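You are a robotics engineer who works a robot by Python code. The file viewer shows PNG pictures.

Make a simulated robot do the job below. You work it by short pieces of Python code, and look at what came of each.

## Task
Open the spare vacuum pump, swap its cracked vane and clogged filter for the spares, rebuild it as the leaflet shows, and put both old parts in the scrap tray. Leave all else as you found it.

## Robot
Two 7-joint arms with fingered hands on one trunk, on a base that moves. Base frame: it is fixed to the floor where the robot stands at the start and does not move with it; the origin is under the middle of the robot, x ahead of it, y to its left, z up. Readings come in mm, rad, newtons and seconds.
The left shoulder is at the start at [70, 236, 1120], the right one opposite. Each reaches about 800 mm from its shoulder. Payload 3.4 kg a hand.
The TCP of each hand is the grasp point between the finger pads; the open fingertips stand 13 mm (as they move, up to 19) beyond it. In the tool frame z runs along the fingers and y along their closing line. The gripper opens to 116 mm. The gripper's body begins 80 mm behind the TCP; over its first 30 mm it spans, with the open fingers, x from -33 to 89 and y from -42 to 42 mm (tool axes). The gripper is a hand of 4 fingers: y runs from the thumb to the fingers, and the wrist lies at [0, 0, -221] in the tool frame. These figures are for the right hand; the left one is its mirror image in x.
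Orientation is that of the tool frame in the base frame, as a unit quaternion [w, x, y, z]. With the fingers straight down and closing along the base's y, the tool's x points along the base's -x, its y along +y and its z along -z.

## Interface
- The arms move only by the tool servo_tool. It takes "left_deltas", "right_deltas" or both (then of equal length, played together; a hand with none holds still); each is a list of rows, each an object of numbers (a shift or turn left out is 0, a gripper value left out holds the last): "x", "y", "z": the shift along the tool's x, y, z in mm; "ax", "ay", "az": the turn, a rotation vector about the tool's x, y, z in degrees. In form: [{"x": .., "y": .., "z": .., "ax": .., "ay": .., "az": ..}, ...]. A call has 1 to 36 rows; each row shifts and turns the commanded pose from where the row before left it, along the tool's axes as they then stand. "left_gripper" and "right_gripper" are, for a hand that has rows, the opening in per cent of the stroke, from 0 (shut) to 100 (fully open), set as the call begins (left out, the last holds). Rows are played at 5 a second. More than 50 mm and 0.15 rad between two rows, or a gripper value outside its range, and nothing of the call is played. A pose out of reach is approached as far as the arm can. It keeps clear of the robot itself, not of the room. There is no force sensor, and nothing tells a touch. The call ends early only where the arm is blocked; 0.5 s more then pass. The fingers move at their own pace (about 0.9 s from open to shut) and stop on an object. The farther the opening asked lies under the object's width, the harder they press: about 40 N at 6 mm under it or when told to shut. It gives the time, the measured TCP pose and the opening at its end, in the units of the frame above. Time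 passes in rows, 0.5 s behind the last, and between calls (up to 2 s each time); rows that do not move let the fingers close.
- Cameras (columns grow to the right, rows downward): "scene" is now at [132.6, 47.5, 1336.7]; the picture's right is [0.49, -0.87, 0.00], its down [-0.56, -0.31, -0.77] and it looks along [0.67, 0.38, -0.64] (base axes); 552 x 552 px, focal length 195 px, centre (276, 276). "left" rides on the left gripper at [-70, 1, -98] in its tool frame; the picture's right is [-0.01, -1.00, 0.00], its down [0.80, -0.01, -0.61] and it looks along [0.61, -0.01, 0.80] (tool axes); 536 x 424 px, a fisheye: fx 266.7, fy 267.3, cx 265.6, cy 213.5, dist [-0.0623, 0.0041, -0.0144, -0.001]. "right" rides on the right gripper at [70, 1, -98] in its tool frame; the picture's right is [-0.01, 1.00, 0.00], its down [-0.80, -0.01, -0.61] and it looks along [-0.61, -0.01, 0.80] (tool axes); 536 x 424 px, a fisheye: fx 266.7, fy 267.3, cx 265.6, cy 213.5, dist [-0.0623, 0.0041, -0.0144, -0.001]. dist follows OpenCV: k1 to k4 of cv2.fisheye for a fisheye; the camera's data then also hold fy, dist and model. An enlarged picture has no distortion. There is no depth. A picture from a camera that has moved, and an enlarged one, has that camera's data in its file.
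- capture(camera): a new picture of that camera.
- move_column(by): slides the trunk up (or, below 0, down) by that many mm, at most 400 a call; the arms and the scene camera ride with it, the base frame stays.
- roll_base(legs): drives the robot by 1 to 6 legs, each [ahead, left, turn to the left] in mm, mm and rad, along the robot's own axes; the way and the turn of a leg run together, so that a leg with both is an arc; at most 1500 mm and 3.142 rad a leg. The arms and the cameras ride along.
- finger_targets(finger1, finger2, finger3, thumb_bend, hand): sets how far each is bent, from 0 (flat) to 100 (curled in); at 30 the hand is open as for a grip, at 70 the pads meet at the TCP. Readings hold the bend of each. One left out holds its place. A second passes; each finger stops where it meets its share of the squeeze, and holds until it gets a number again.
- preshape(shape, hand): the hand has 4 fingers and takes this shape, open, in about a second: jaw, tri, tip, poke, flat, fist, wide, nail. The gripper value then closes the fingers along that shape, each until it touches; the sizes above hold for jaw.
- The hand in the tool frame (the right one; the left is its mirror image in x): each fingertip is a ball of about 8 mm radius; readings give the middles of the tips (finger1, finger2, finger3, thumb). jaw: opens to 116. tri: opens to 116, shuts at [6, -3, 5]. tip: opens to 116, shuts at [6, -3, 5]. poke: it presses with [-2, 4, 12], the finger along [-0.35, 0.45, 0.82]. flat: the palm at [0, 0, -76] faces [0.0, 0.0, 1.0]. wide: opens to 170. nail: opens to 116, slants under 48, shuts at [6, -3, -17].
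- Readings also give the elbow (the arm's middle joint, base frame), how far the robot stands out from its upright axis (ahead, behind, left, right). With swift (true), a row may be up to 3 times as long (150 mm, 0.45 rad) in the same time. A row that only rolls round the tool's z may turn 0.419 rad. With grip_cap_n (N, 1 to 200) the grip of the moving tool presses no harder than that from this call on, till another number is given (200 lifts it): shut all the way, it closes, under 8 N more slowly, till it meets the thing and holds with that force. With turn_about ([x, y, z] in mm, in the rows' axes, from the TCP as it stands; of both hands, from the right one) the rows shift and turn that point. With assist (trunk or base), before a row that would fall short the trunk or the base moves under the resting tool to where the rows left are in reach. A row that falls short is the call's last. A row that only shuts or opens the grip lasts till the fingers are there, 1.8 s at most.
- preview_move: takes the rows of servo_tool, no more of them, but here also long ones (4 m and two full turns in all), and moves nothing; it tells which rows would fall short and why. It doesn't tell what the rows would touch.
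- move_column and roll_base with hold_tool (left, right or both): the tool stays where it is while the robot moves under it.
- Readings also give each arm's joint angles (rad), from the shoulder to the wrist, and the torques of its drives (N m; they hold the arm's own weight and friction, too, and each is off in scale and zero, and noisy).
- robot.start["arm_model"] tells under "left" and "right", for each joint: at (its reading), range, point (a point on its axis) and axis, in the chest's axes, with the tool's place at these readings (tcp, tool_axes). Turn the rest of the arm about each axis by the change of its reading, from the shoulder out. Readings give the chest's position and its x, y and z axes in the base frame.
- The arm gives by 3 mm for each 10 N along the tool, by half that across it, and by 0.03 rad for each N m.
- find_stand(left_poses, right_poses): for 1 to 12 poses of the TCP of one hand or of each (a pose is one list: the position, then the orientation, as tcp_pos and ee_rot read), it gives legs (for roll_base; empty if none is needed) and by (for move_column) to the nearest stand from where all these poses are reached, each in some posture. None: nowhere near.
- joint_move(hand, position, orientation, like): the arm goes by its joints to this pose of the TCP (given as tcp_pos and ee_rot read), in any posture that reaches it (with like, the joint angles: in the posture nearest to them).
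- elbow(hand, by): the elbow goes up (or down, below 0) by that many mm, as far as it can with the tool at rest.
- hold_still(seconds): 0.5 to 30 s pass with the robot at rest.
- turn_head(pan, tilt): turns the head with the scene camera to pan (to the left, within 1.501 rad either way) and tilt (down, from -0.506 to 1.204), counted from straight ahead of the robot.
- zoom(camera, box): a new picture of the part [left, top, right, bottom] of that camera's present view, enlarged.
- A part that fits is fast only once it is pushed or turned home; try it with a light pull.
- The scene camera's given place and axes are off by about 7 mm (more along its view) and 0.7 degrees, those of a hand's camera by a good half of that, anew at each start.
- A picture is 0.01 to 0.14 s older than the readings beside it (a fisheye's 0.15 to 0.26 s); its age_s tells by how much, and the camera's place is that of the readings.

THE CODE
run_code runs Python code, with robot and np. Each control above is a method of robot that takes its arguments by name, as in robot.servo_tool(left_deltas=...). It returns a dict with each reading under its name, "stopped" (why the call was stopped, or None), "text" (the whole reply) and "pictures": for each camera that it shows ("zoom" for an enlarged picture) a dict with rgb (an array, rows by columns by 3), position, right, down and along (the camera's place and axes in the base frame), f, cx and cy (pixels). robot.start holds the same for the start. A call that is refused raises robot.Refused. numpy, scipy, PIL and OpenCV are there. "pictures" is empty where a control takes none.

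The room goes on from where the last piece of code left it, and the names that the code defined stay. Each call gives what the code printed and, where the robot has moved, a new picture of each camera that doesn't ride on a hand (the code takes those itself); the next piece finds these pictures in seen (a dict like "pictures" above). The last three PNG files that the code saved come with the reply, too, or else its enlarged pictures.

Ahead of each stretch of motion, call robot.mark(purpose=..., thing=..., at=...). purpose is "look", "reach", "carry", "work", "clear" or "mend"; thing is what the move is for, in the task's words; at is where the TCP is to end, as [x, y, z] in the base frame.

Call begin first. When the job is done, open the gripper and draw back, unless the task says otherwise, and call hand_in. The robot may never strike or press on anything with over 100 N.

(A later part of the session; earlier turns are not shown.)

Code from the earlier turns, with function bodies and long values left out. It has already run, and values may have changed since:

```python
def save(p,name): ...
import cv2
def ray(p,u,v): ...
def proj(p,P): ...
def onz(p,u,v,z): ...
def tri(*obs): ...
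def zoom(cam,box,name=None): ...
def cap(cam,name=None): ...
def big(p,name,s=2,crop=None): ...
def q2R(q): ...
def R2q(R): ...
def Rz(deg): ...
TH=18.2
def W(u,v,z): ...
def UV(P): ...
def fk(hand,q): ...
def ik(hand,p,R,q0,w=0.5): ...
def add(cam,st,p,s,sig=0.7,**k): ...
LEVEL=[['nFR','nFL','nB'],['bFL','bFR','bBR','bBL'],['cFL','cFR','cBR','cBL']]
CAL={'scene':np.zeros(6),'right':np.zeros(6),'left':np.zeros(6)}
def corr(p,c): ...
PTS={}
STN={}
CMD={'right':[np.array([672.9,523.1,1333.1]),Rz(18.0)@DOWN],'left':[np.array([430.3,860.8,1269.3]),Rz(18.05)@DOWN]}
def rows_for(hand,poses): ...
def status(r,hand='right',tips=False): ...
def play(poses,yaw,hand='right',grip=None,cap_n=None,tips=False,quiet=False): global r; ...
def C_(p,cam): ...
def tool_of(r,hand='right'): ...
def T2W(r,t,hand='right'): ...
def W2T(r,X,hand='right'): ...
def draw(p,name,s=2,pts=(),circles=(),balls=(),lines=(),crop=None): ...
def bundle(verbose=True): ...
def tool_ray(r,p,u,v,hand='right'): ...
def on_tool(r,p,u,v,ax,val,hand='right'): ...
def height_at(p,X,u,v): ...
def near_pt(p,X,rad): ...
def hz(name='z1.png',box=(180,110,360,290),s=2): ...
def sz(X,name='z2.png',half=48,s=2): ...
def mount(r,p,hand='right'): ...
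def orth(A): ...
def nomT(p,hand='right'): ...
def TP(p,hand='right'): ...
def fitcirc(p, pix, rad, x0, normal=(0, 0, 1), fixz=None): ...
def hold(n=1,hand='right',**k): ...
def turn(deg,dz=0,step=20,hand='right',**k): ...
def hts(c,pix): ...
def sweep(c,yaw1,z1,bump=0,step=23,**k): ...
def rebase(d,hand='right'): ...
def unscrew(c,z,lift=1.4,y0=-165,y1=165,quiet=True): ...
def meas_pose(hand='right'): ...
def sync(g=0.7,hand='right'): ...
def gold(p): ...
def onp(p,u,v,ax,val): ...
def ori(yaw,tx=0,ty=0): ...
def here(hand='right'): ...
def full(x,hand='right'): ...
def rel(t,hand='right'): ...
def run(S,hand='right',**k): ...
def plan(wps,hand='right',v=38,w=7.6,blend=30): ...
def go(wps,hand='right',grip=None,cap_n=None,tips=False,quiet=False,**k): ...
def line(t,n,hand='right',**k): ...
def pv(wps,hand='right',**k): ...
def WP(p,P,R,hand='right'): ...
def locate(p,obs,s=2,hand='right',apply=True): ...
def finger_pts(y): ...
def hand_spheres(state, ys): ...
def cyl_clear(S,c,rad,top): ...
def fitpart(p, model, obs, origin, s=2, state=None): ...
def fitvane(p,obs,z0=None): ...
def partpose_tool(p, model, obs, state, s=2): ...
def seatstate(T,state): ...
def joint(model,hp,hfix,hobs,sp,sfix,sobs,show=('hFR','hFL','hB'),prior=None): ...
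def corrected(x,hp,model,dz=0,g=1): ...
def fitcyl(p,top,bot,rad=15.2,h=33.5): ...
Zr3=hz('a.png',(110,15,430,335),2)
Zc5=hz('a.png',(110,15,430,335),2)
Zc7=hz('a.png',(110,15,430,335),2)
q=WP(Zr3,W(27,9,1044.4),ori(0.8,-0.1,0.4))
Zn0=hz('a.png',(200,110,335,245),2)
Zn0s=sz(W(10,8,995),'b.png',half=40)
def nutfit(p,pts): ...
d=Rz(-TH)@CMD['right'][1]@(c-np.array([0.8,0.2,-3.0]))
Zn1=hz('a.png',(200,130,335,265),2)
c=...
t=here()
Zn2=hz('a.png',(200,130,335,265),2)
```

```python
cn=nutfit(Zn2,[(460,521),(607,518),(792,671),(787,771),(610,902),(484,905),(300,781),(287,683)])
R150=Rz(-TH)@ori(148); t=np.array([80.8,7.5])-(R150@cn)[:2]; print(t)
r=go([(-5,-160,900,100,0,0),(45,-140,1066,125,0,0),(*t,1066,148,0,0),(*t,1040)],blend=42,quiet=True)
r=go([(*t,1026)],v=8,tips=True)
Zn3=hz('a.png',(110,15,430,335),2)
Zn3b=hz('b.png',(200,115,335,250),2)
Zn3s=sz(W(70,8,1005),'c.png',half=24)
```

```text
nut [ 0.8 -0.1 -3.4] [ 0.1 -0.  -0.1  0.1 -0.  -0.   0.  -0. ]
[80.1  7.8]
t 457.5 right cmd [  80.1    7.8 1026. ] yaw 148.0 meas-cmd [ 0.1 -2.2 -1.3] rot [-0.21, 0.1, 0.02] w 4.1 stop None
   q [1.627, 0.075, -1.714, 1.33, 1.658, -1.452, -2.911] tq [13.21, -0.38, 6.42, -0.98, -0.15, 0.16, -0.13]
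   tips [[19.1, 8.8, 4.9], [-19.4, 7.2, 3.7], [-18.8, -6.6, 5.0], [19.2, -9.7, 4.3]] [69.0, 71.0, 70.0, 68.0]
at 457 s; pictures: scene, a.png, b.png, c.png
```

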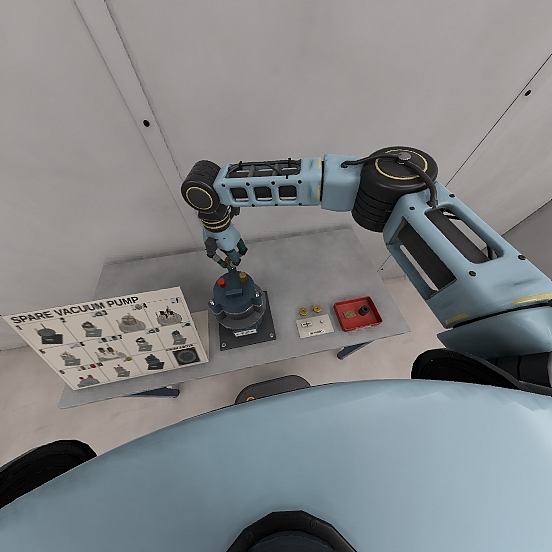

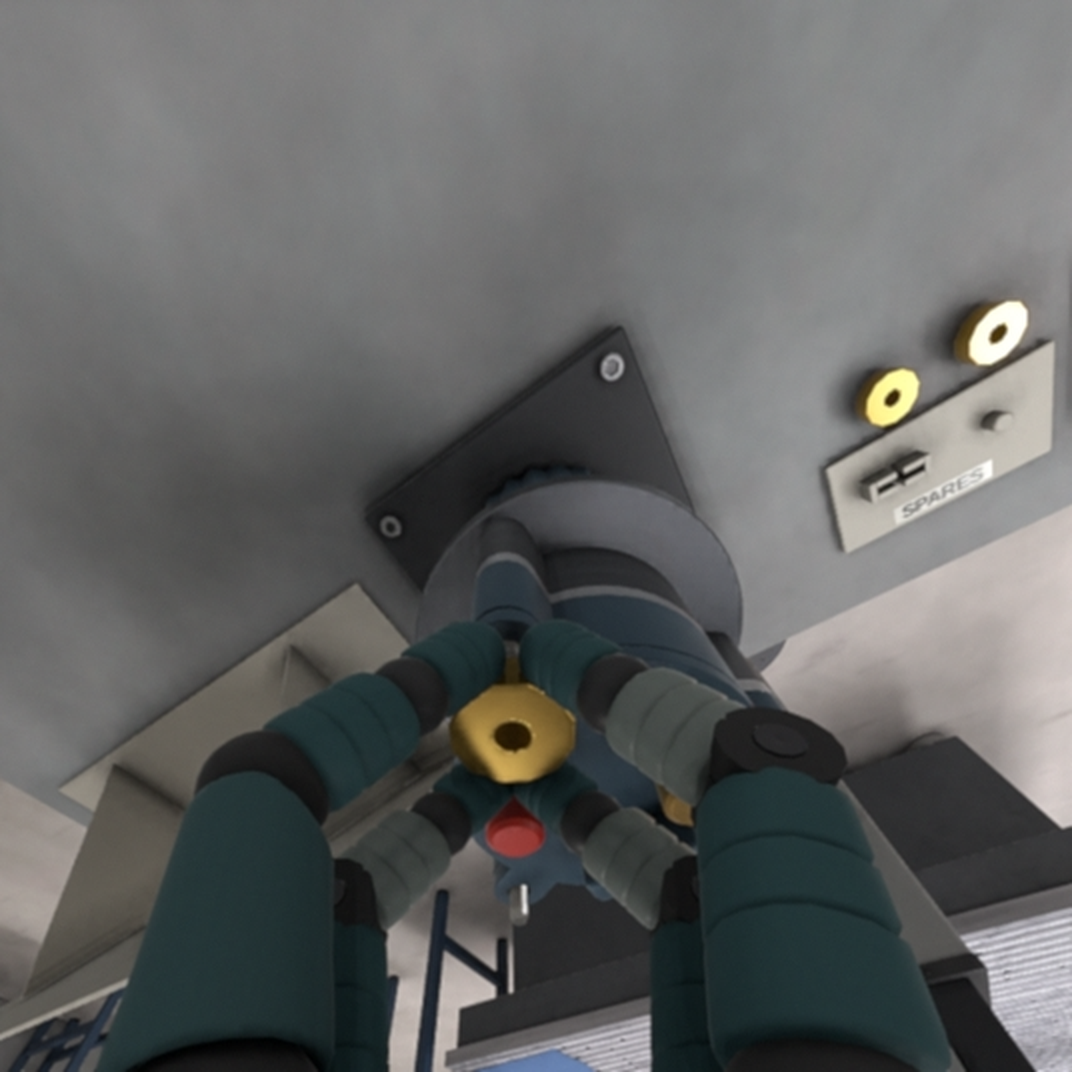

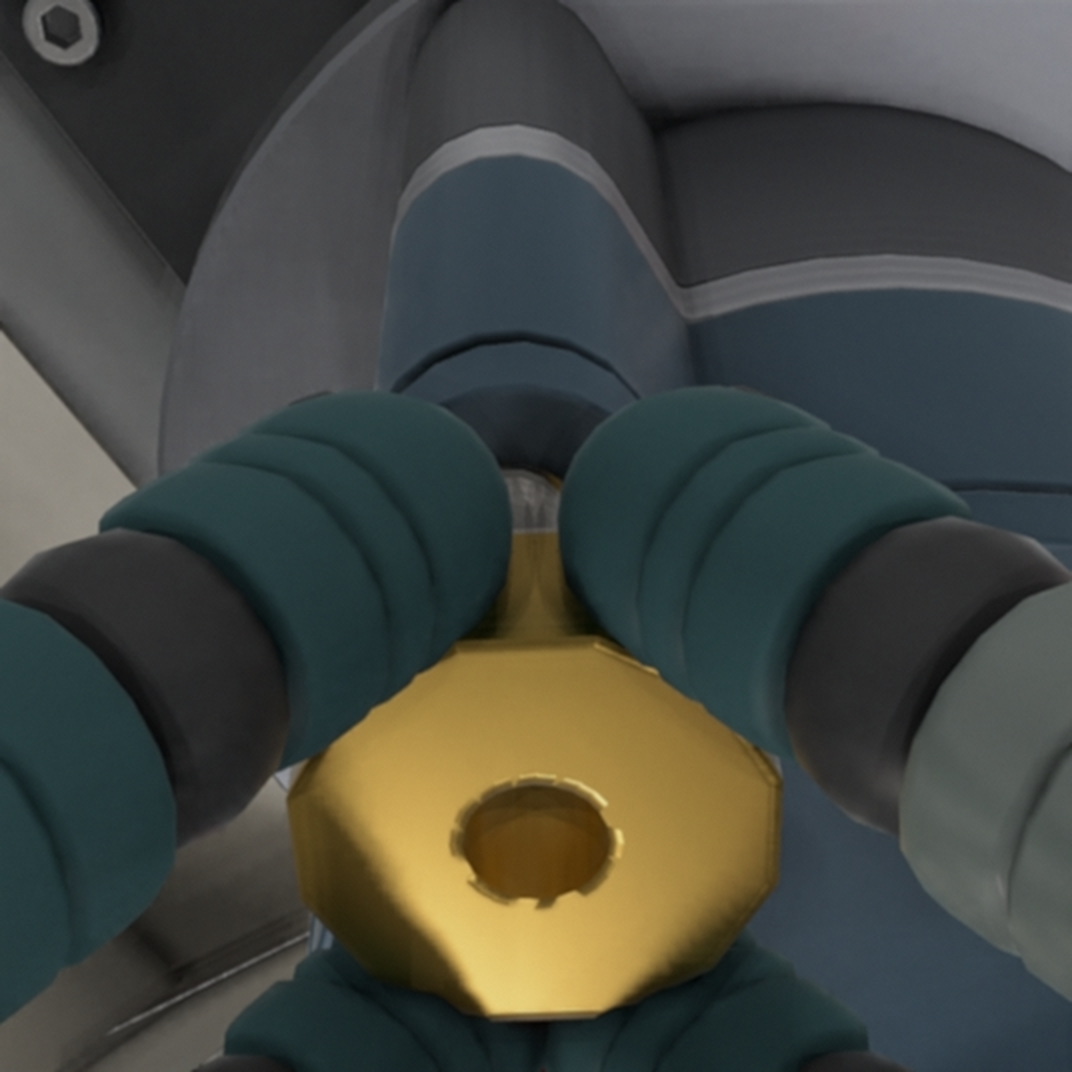

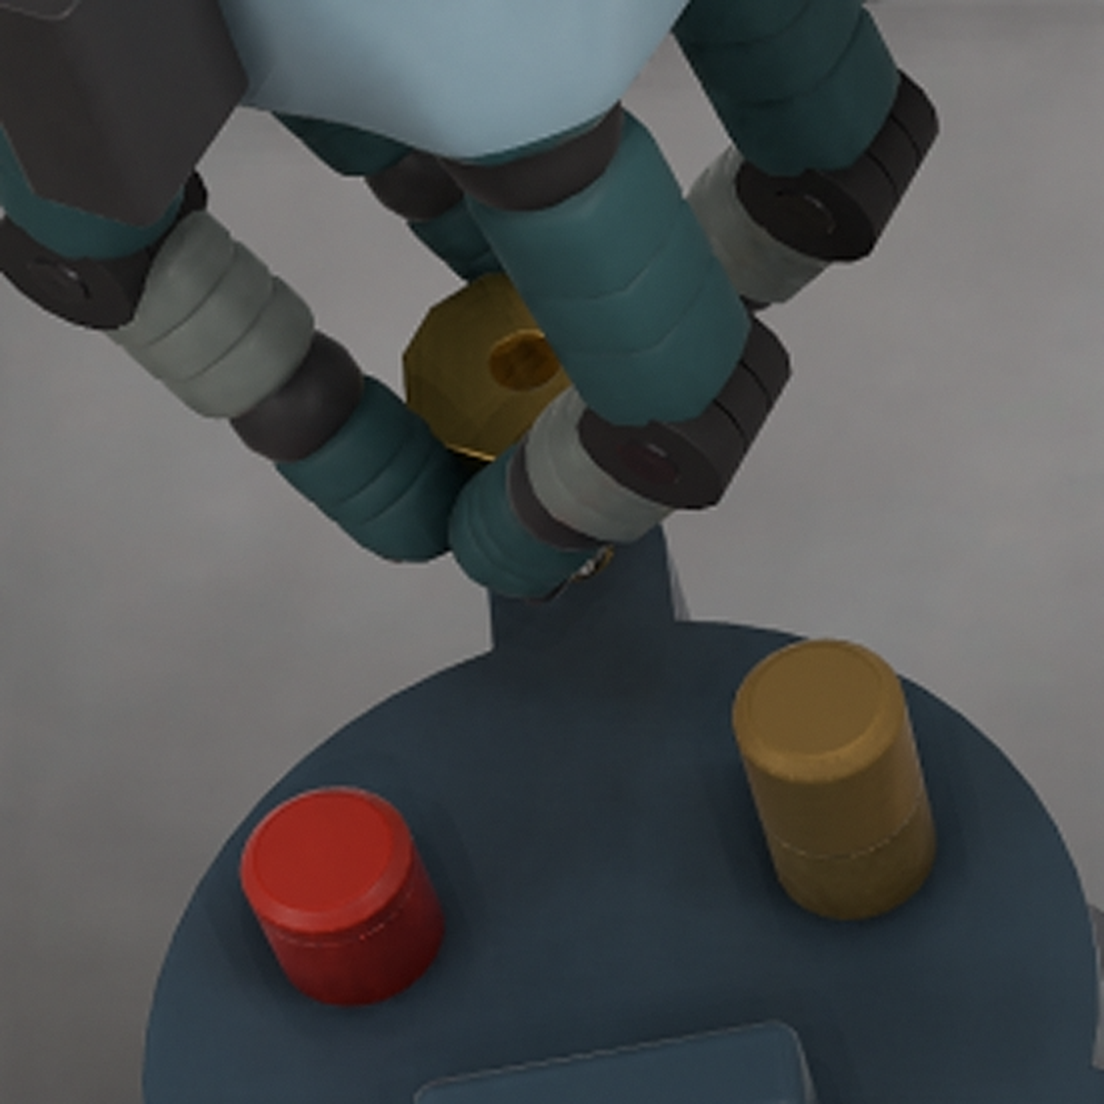

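```python
PTS['vbrass']=W(28.6,-22.1,1024); PTS['vred']=W(28.9,37.8,1009.8); PTS['vbl']=W(67.4,18.8,990); PTS['vbr']=W(67.4,-3.7,990); PTS['vR']=W(-26.4,-34.5,990); PTS['vL']=W(-25.8,51,990)
add('scene','n0s',Zn0s,2,vbrass=(666,375),vred=(372,466),vbl=(471,346),vbr=(582,328),sB=(508,246),sFR=(866,630),sFL=(231,743),vR=(786,694),vL=(344,774),plR=(813,789),plL=(400,866))
add('right','c7',Zc7,2,vbrass=(266,646),vR=(584,525),sFR=(567,443),sB=(157,697),bFR=(678,305),bBR=(357,311),pFR=(711,268))
add('scene','n3s',Zn3s,2,vbrass=(820,700),vred=(327,853),vbl=(493,651),vbr=(675,620))
add('right','n3',Zn3,2,bBR=(612,367),bBL=(390,526),cBL=(823,468),cFL=(845,552),cBR=(1053,340),cFR=(1052,450),sFL=(520,921),tFR=(998,333),vred=(515,838))
LEVEL.append(['vbl','vbr','vR','vL'])
bundle(False)
for n in ('vbrass','vred','vbl','vbr','vR','vL','sB','sFR','sFL'): print(n,UV(PTS[n]))
def camat(p,cam,st): return corr(p,CAL[cam]+STN[st])
qv,P,R=locate(Zn3,dict(bBR=(612,367),bBL=(390,526),cBL=(823,468),cFL=(845,552),cBR=(1053,340),cFR=(1052,450),sFL=(520,921),tFR=(998,333),vred=(515,838)),apply=False)
qb=WP(Zn3b,P,R)
cn=nutfit(Zn3b,[(454,643),(597,639),(782,789),(778,885),(606,1020),(486,1021),(301,897),(287,800)])
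print('nut top (size)',UV(P+R@cn))
X,e=tri((qb,538/2,843/2),(camat(Zn3s,'scene','n3s'),524/2,361/2)); print('nut top (tri)',UV(X),e,'tool',R.T@(X-P))
sB=UV(PTS['sB'])
draw(qb,'a.png',2,circles=[(W(sB[0],sB[1],990),4),(W(sB[0],sB[1],990),11.25),(W(sB[0],sB[1],984),11.25)])
```

```text
vbrass [  28.3  -22.5 1025. ]
vred [  29.3   37.7 1009.4]
vbl [ 67.1  19.1 990.5]
vbr [ 66.9  -3.9 990.5]
vR [-27.1 -34.2 990.5]
vL [-26.2  50.9 990.5]
sB [  81.     7.5 1003.7]
sFR [ -23.2  -51.6 1003.9]
sFL [ -22.3   67.9 1003.8]
located [  79.6    6.4 1025.6] vs cmd [-0.6 -1.4 -0.4] vs reading [-0.8  0.8  0.1] rot [-0.2, 0.18, -0.08] res [-0.1 -0.3  0.   0.6  1.6  0.2  0.1  0.5  0.3  0.2 -1.  -0.4 -0.3 -0.4 -0.   0.4 -0.3  0.2]
nut [ 0.8 -0.3 -3.3] [ 0.1  0.  -0.1 -0.   0.2 -0.1 -0.1  0. ]
nut top (size) [  80.4    6.2 1028.9]
nut top (tri) [  80.9    6.1 1029.5] [0.2, 0.2] tool [ 1.4 -0.4 -4. ]
at 457 s; pictures: a.png
```

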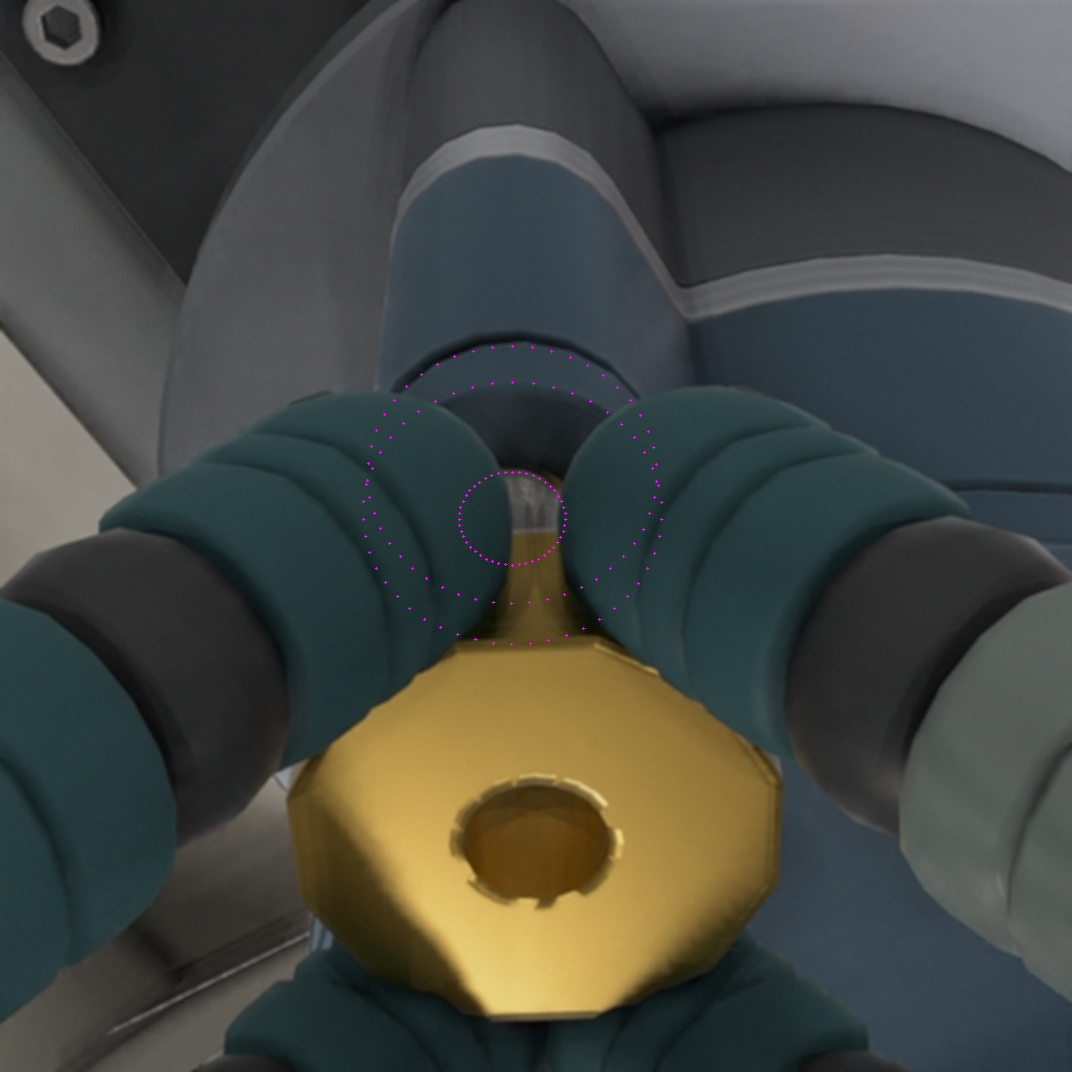

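```python
s=here(); r=run([s+np.array([du,dv,-dz,0,0,0]) for du,dv,dz in ((0.2,0.7,1),(0.3,0.9,2.8),(0.3,0.9,4.5))])
Zn4=hz('a.png',(110,15,430,335),2)
Zn4b=hz('b.png',(200,115,335,250),2)
def track(p0,p1,pts,s=2,h=9):
    # follow small patches of p0 into p1 (2x pixel coordinates)
    g=lambda p: cv2.resize(cv2.cvtColor(p['rgb'],cv2.COLOR_RGB2GRAY),None,fx=s,fy=s,interpolation=cv2.INTER_CUBIC).astype(np.float32)
    A,B=g(p0),g(p1); out={}; H=h*s; Wd=H+24
    for n,(u,v) in pts.items():
        u,v=int(u),int(v)
        if min(u,v)<Wd or max(u,v)>A.shape[0]-Wd-1: continue
        m=cv2.matchTemplate(B[v-Wd:v+Wd+1,u-Wd:u+Wd+1],A[v-H:v+H+1,u-H:u+H+1],cv2.TM_CCOEFF_NORMED)
        _,mx,_,(i,j)=cv2.minMaxLoc(m)
        if mx<0.85 or min(i,j)==0 or max(i,j)==m.shape[0]-1: continue
        di=(m[j,i-1]-m[j,i+1])/(2*(m[j,i-1]-2*m[j,i]+m[j,i+1])); dj=(m[j-1,i]-m[j+1,i])/(2*(m[j-1,i]-2*m[j,i]+m[j+1,i]))
        out[n]=(pts[n][0]+i+di-24,pts[n][1]+j+dj-24)
    return out
ob3=dict(bBR=(612,367),bBL=(390,526),cBL=(823,468),cFL=(845,552),sFL=(520,921),tFR=(998,333),vred=(515,838))
ob=track(Zn3,Zn4,ob3); print({k:np.round(v,1).tolist() for k,v in ob.items()})
qv,P,R=locate(Zn4,ob,apply=False); print('nut top',UV(P+R@(cn+[0.3,0,-0.3])))
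draw(WP(Zn4b,P,R),'c.png',2,circles=[(W(sB[0],sB[1],990),4),(W(sB[0],sB[1],990),11.25),(W(sB[0],sB[1],984),11.25)])
```

```text
t 458.8 right cmd [  80.4    8.7 1021.5] yaw 148.0 meas-cmd [ 0.4 -2.3 -0.4] rot [-0.21, 0.1, 0.02] w 3.5 stop None
   q [1.614, 0.07, -1.719, 1.323, 1.649, -1.443, -2.913] tq [13.23, -0.53, 5.92, -0.44, -0.15, 0.26, -0.06]
{'bBR': [616.7999877929688, 366.29998779296875], 'bBL': [391.0, 527.5999755859375], 'cBL': [830.2999877929688, 469.0], 'cFL': [852.0, 554.2000122070312], 'sFL': [523.7999877929688, 932.5], 'tFR': [1009.7999877929688, 331.6000061035156], 'vred': [519.5, 850.0999755859375]}
located [  80.1    7.9 1020.3] vs cmd [-0.4 -0.8 -1.2] vs reading [-1.   0.6 -0.4] rot [-0.16, 0.19, -0.07] res [-0.3 -0.2  0.   0.5  1.4  0.1 -0.3  0.3 -0.1 -0.5 -0.4  0.6 -0.1  0.1]
nut top [  81.2    7.6 1024. ]
at 459 s; pictures: scene, a.png, b.png, c.png
```

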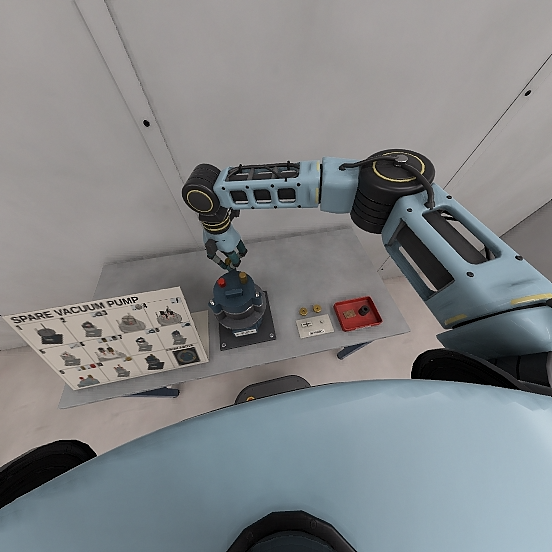

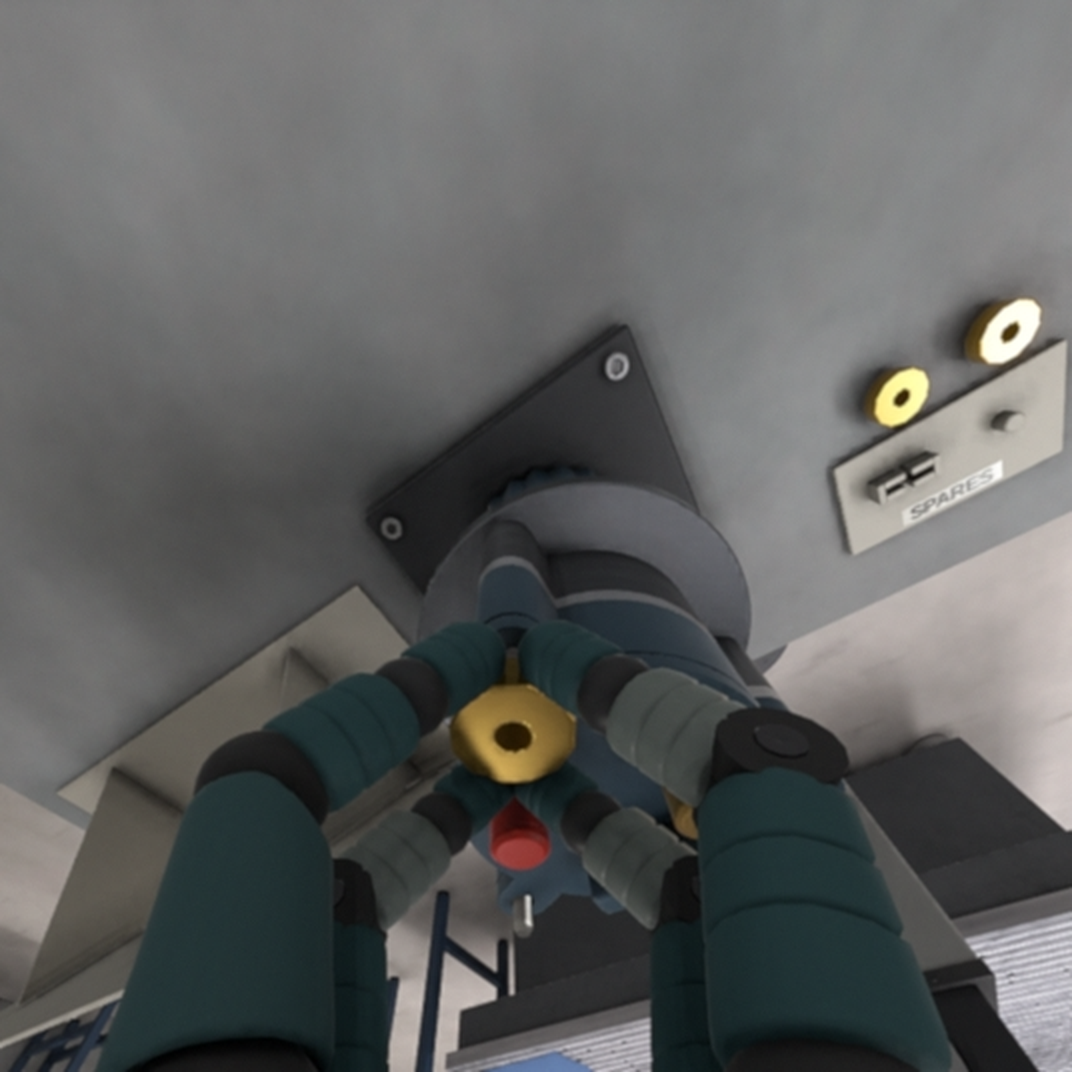

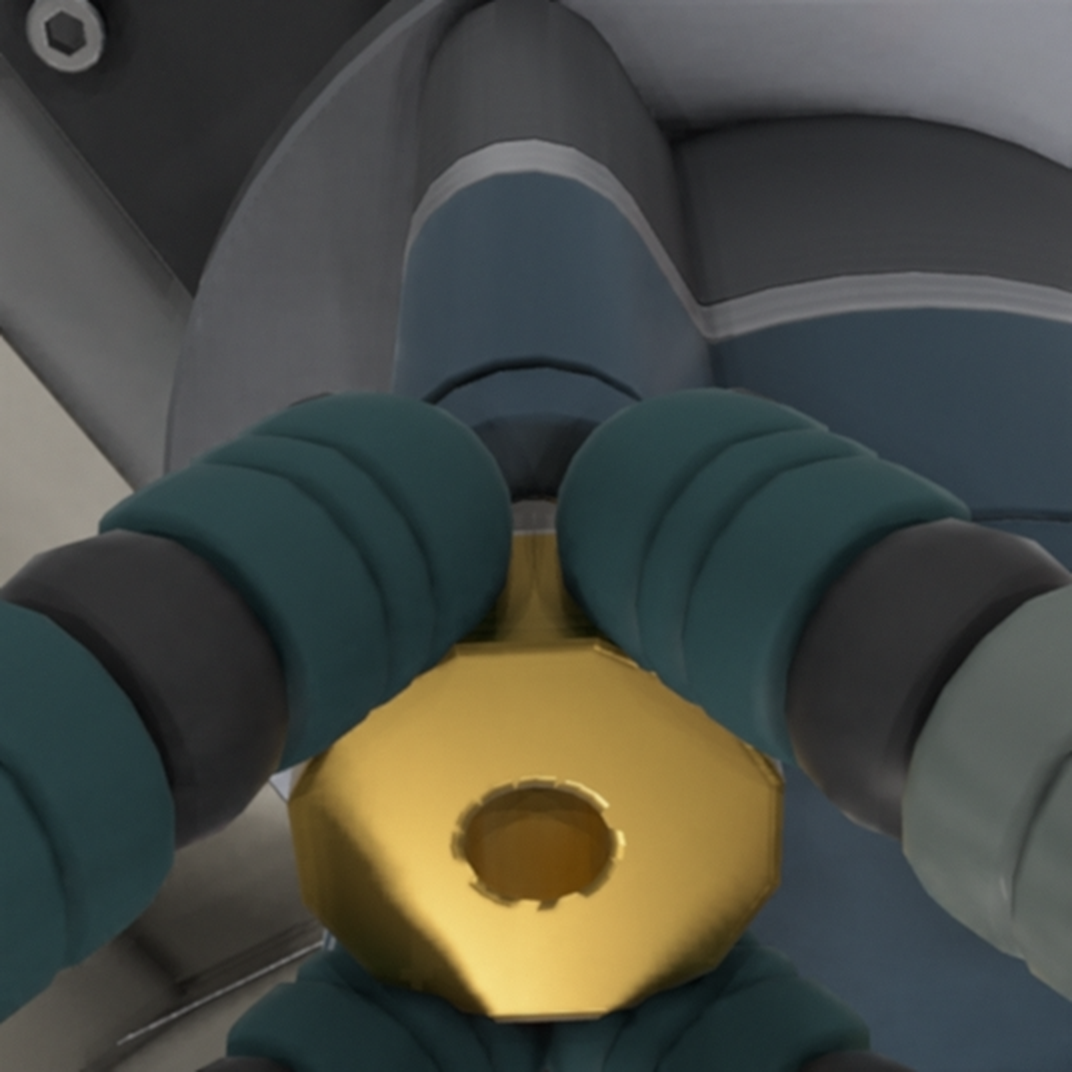

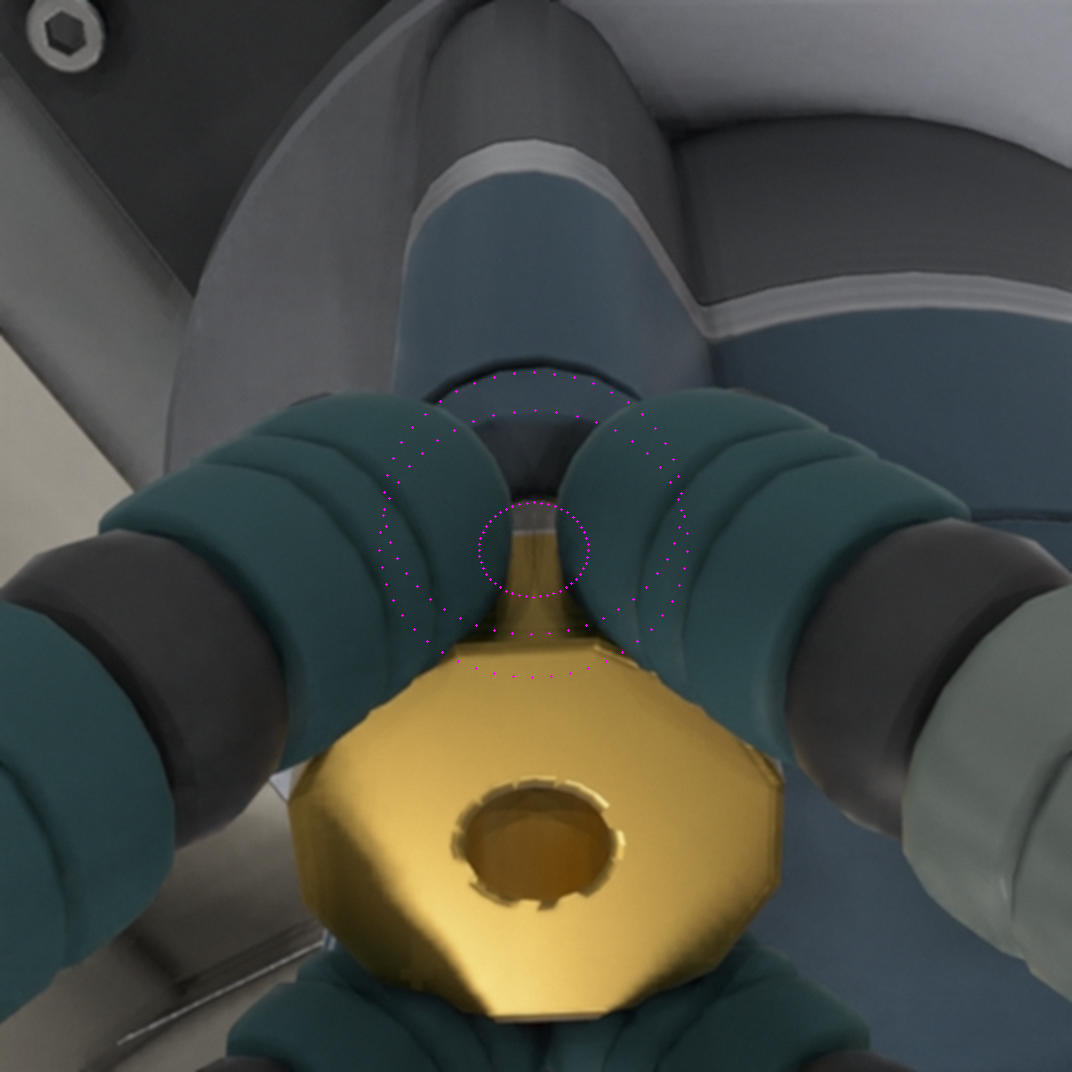

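```python
s=here(); r=run([s+np.array([0,-0.1,-dz,0,0,0]) for dz in (1.5,3,4.5,6,7.5,9)],tips=True)
Zn5=hz('a.png',(110,15,430,335),2)
Zn5b=hz('b.png',(222,165,312,255),2)
```

```text
t 460.7 right cmd [  80.4    8.6 1012.5] yaw 148.0 meas-cmd [-0.  -1.7 -0.5] rot [-0.21, 0.1, 0.02] w 3.4 stop None
   q [1.599, 0.063, -1.726, 1.311, 1.637, -1.431, -2.915] tq [13.17, -1.2, 6.38, -0.65, -0.01, 0.38, -0.06]
   tips [[19.1, 8.8, 4.9], [-19.4, 7.2, 3.7], [-18.8, -6.6, 5.0], [19.1, -9.3, 4.5]] [69.0, 71.0, 71.0, 68.0]
at 461 s; pictures: scene, a.png, b.png
```

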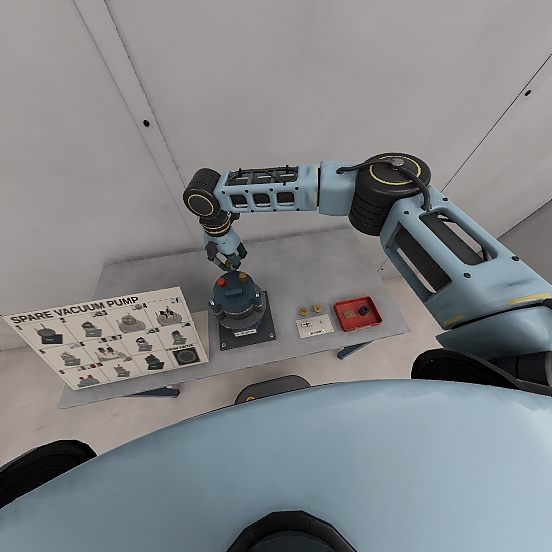

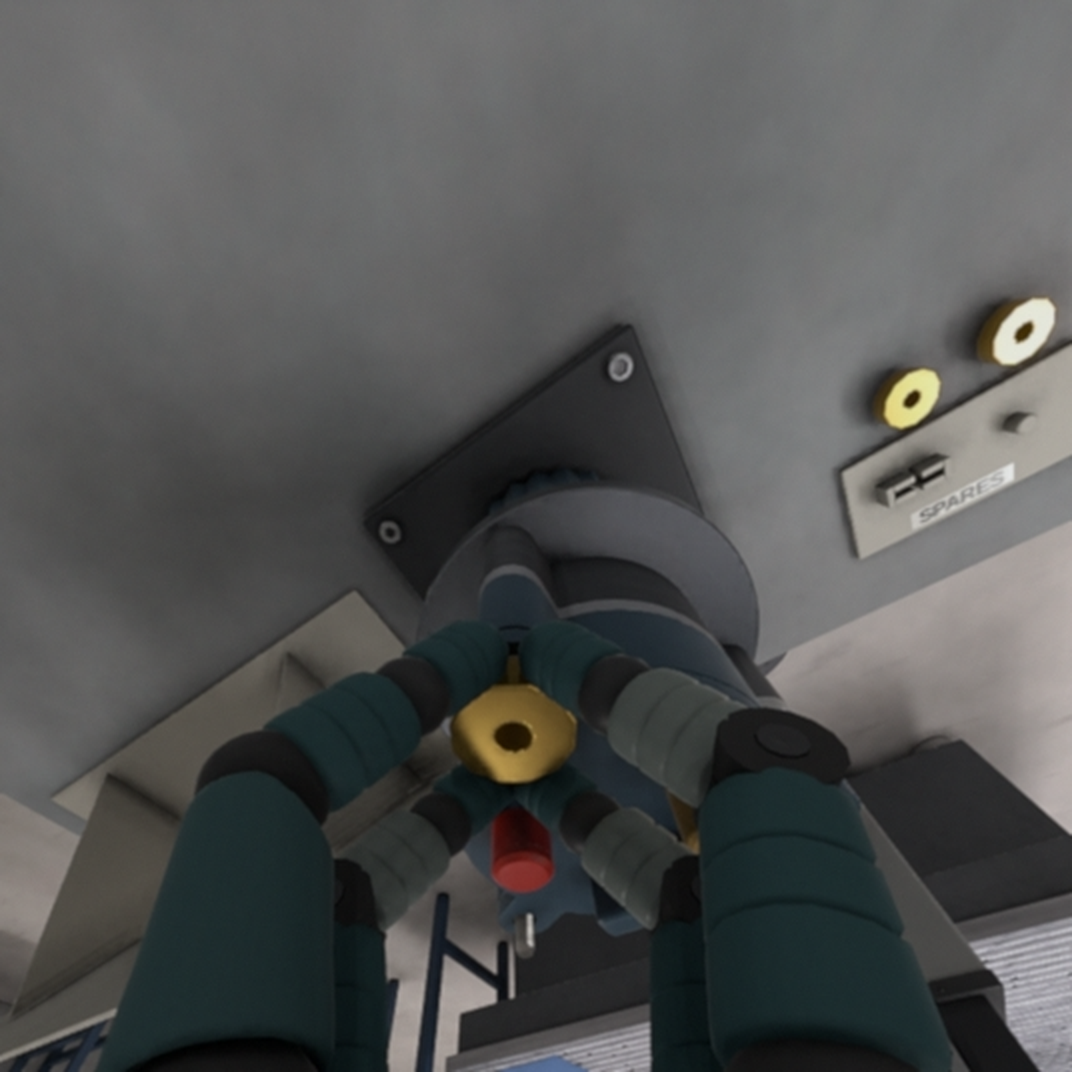

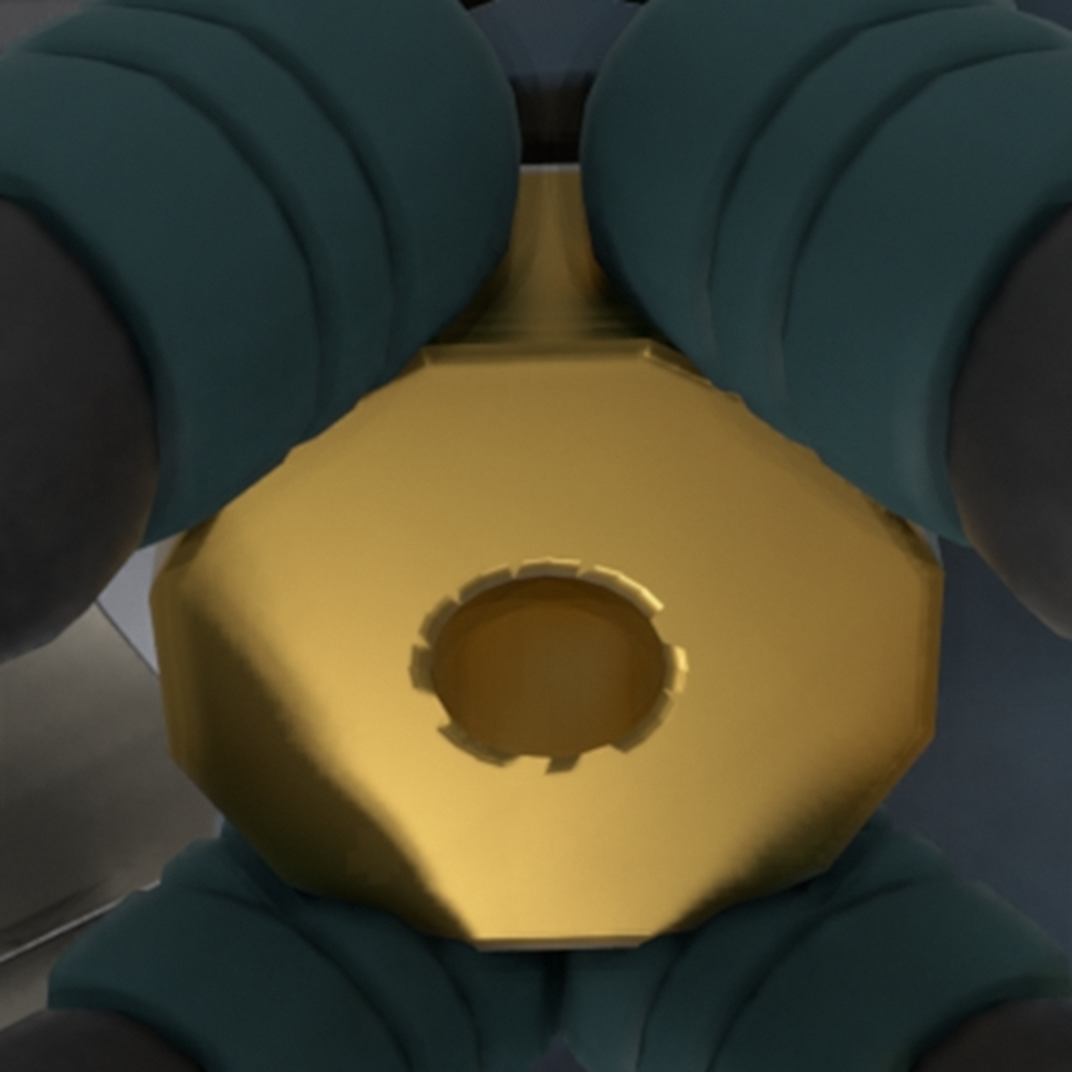

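```python
robot.mark(purpose='work',thing='brass nut (back)',at=W(80.8,7.5,1006).tolist())
cB=(80.5,8.4)
r=run([here()+np.array([0,0,-0.5,0,0,0]),here()+np.array([0,0,-1,0,0,0])],grip=0,cap_n=8,quiet=True)
r=sweep(cB,-180,1009.8,tips=True)
Zn6b=hz('a.png',(222,165,312,255),2)
```

```text
t 465.4 right cmd [  80.5    8.4 1009.8] yaw -180.0 meas-cmd [ 0.3 -2.2 -0.4] rot [-0.02, -0.11, -0.25] w 3.1 stop None
   q [1.791, 0.009, -1.984, 1.319, 1.899, -1.239, 2.784] tq [12.99, -1.38, 7.07, -1.2, 0.49, 0.94, -0.14]
   tips [[18.6, 7.7, 4.0], [-19.4, 7.2, 3.7], [-18.5, -4.9, 3.6], [19.1, -9.3, 4.5]] [70.0, 71.0, 71.0, 68.0]
at 465 s; pictures: scene, a.png
```

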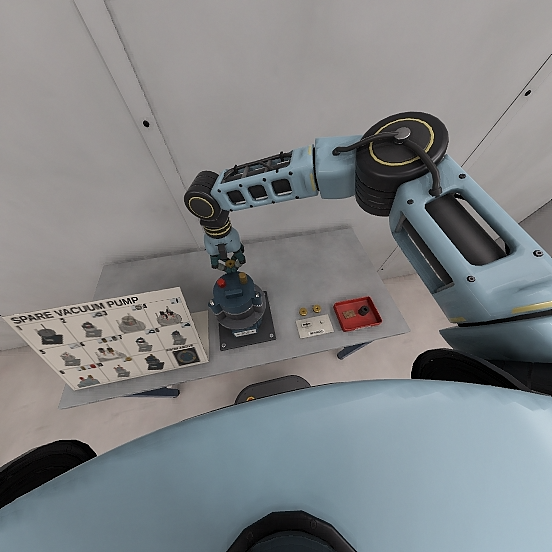

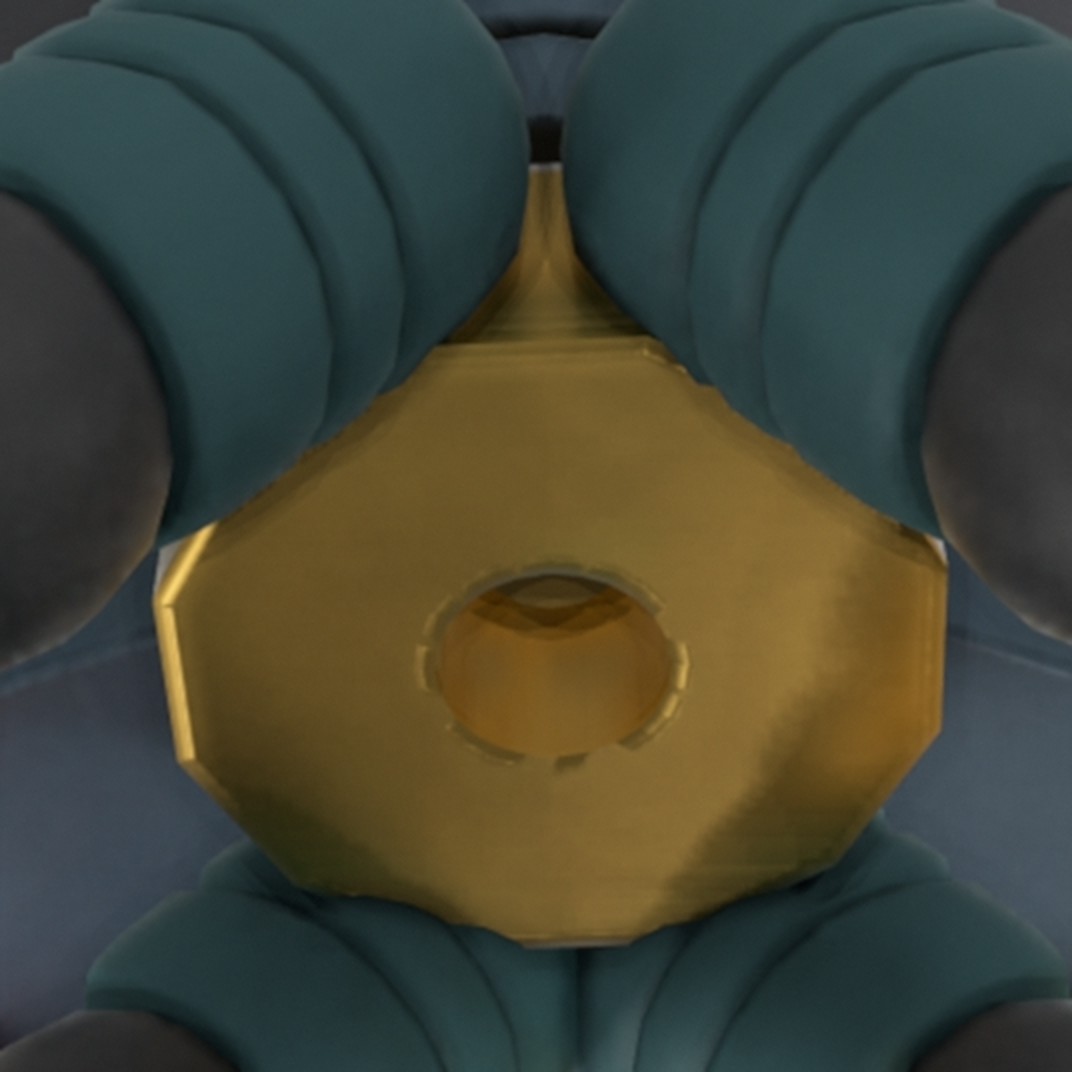

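```python
def screw(c,z,y0,y1,drop=1.3,pic=None,capn=8):
    sweep(c,y0,z,bump=2,grip=16,quiet=True)
    if pic: hz(pic,(222,165,312,255),2)
    hold(1,grip=0,cap_n=capn,quiet=True)
    sweep(c,y1,z-drop,tips=True)
screw(cB,1010.2,148,-180,pic='a.png')
Zn7b=hz('b.png',(222,165,312,255),2)
```

```text
t 474.8 right cmd [  80.5    8.4 1008.9] yaw -180.0 meas-cmd [ 0.1 -1.8 -2.2] rot [-0.32, 0.17, -0.37] w 2.5 stop None
   q [1.777, 0.007, -1.974, 1.309, 1.887, -1.253, 2.784] tq [13.55, -2.2, 7.53, -1.54, 0.57, 0.75, -0.02]
   tips [[19.3, 8.0, 3.9], [-19.4, 7.5, 3.0], [-19.9, -5.7, 2.8], [20.0, -7.3, 2.9]] [70.0, 71.0, 71.0, 73.0]
at 475 s; pictures: scene, a.png, b.png
```

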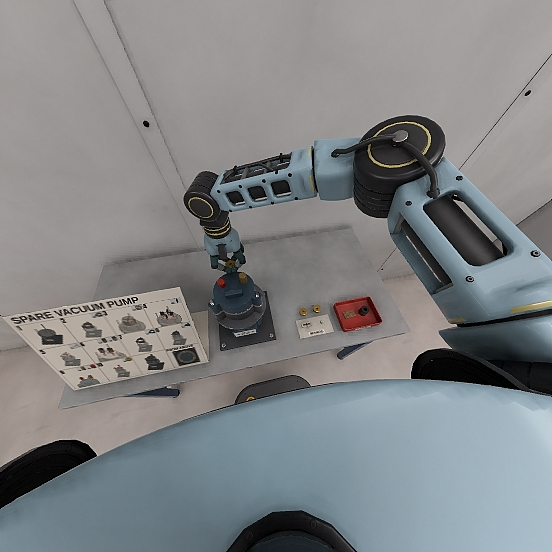

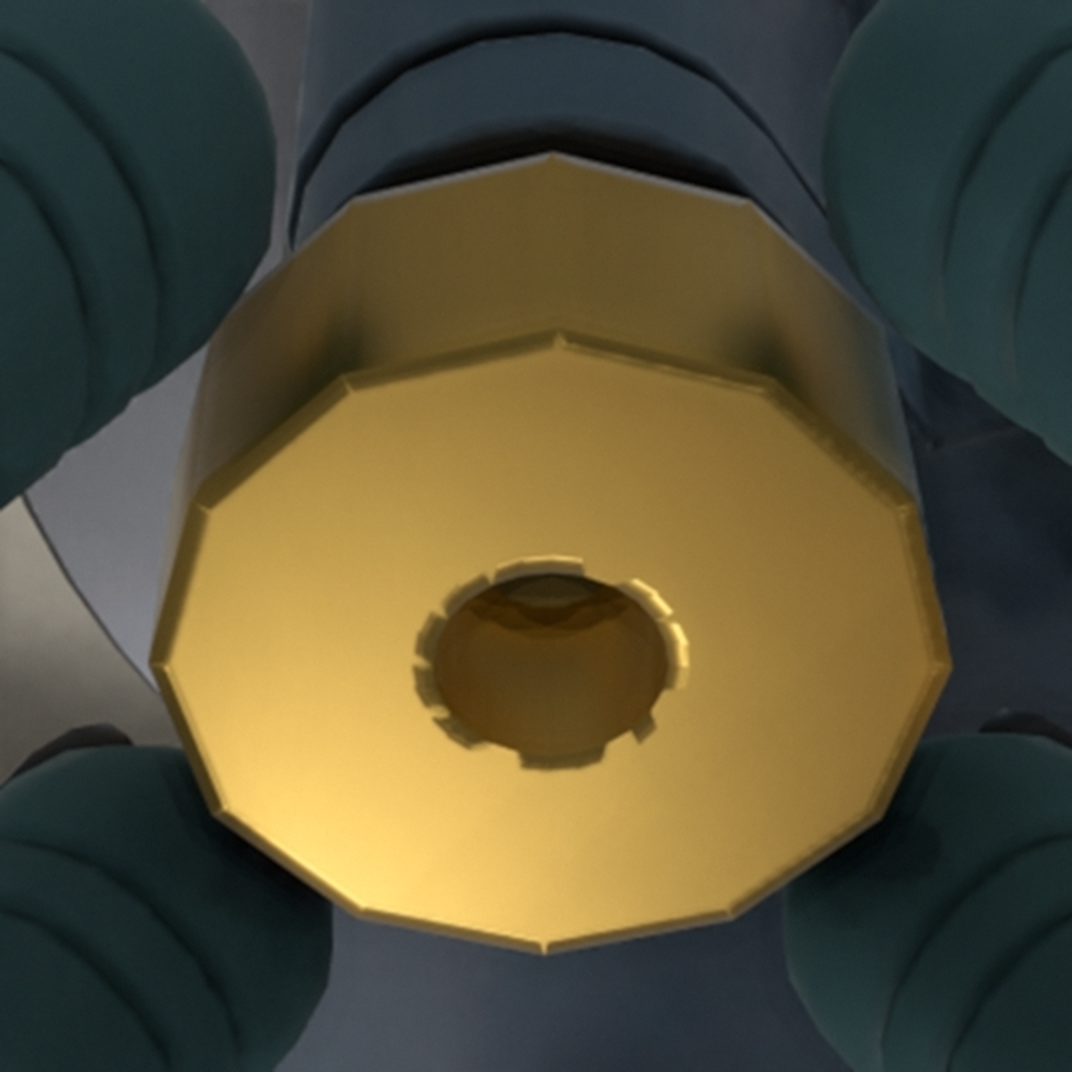

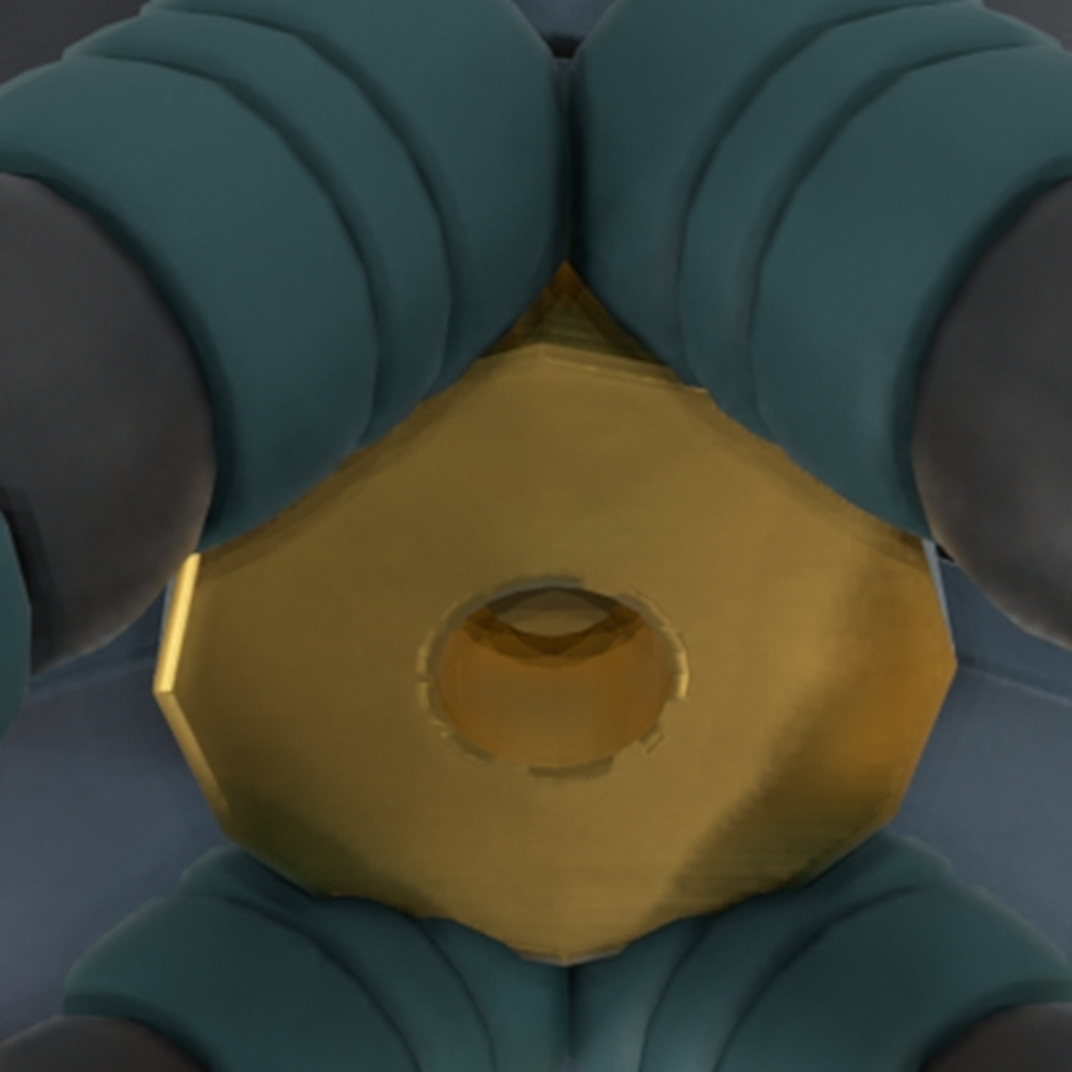

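```python
cB=(80.6,8.0)
screw(cB,1009.2,148,-180)
hz('a.png',(222,165,312,255),2)
screw(cB,1008.0,148,-180)
Zn8b=hz('b.png',(222,165,312,255),2)
```

```text
t 483.5 right cmd [  80.6    8.  1007.9] yaw -180.0 meas-cmd [-0.3 -1.9 -0.5] rot [-0.21, 0.15, -0.25] w 8.4 stop None
   q [1.784, 0.019, -1.967, 1.323, 1.887, -1.255, 2.784] tq [11.47, -0.49, 5.9, -1.63, 0.03, 0.24, 0.02]
   tips [[19.1, 9.0, 2.8], [-19.1, 5.3, 3.8], [-19.0, -5.6, 3.2], [18.9, -11.1, 3.4]] [70.0, 71.0, 71.0, 66.0]
t 492.7 right cmd [  80.6    8.  1006.7] yaw -180.0 meas-cmd [ 0.3 -1.8  0.8] rot [-0.24, -0.08, -0.37] w 4.8 stop None
   q [1.768, 0.017, -1.957, 1.319, 1.866, -1.262, 2.793] tq [13.11, -1.71, 5.82, -1.19, 0.54, 0.17, 0.0]
   tips [[19.5, 10.7, 4.1], [-19.3, 4.4, 2.9], [-18.4, -3.5, 2.7], [18.3, -9.0, 2.2]] [69.0, 72.0, 72.0, 68.0]
at 493 s; pictures: scene, a.png, b.png
```

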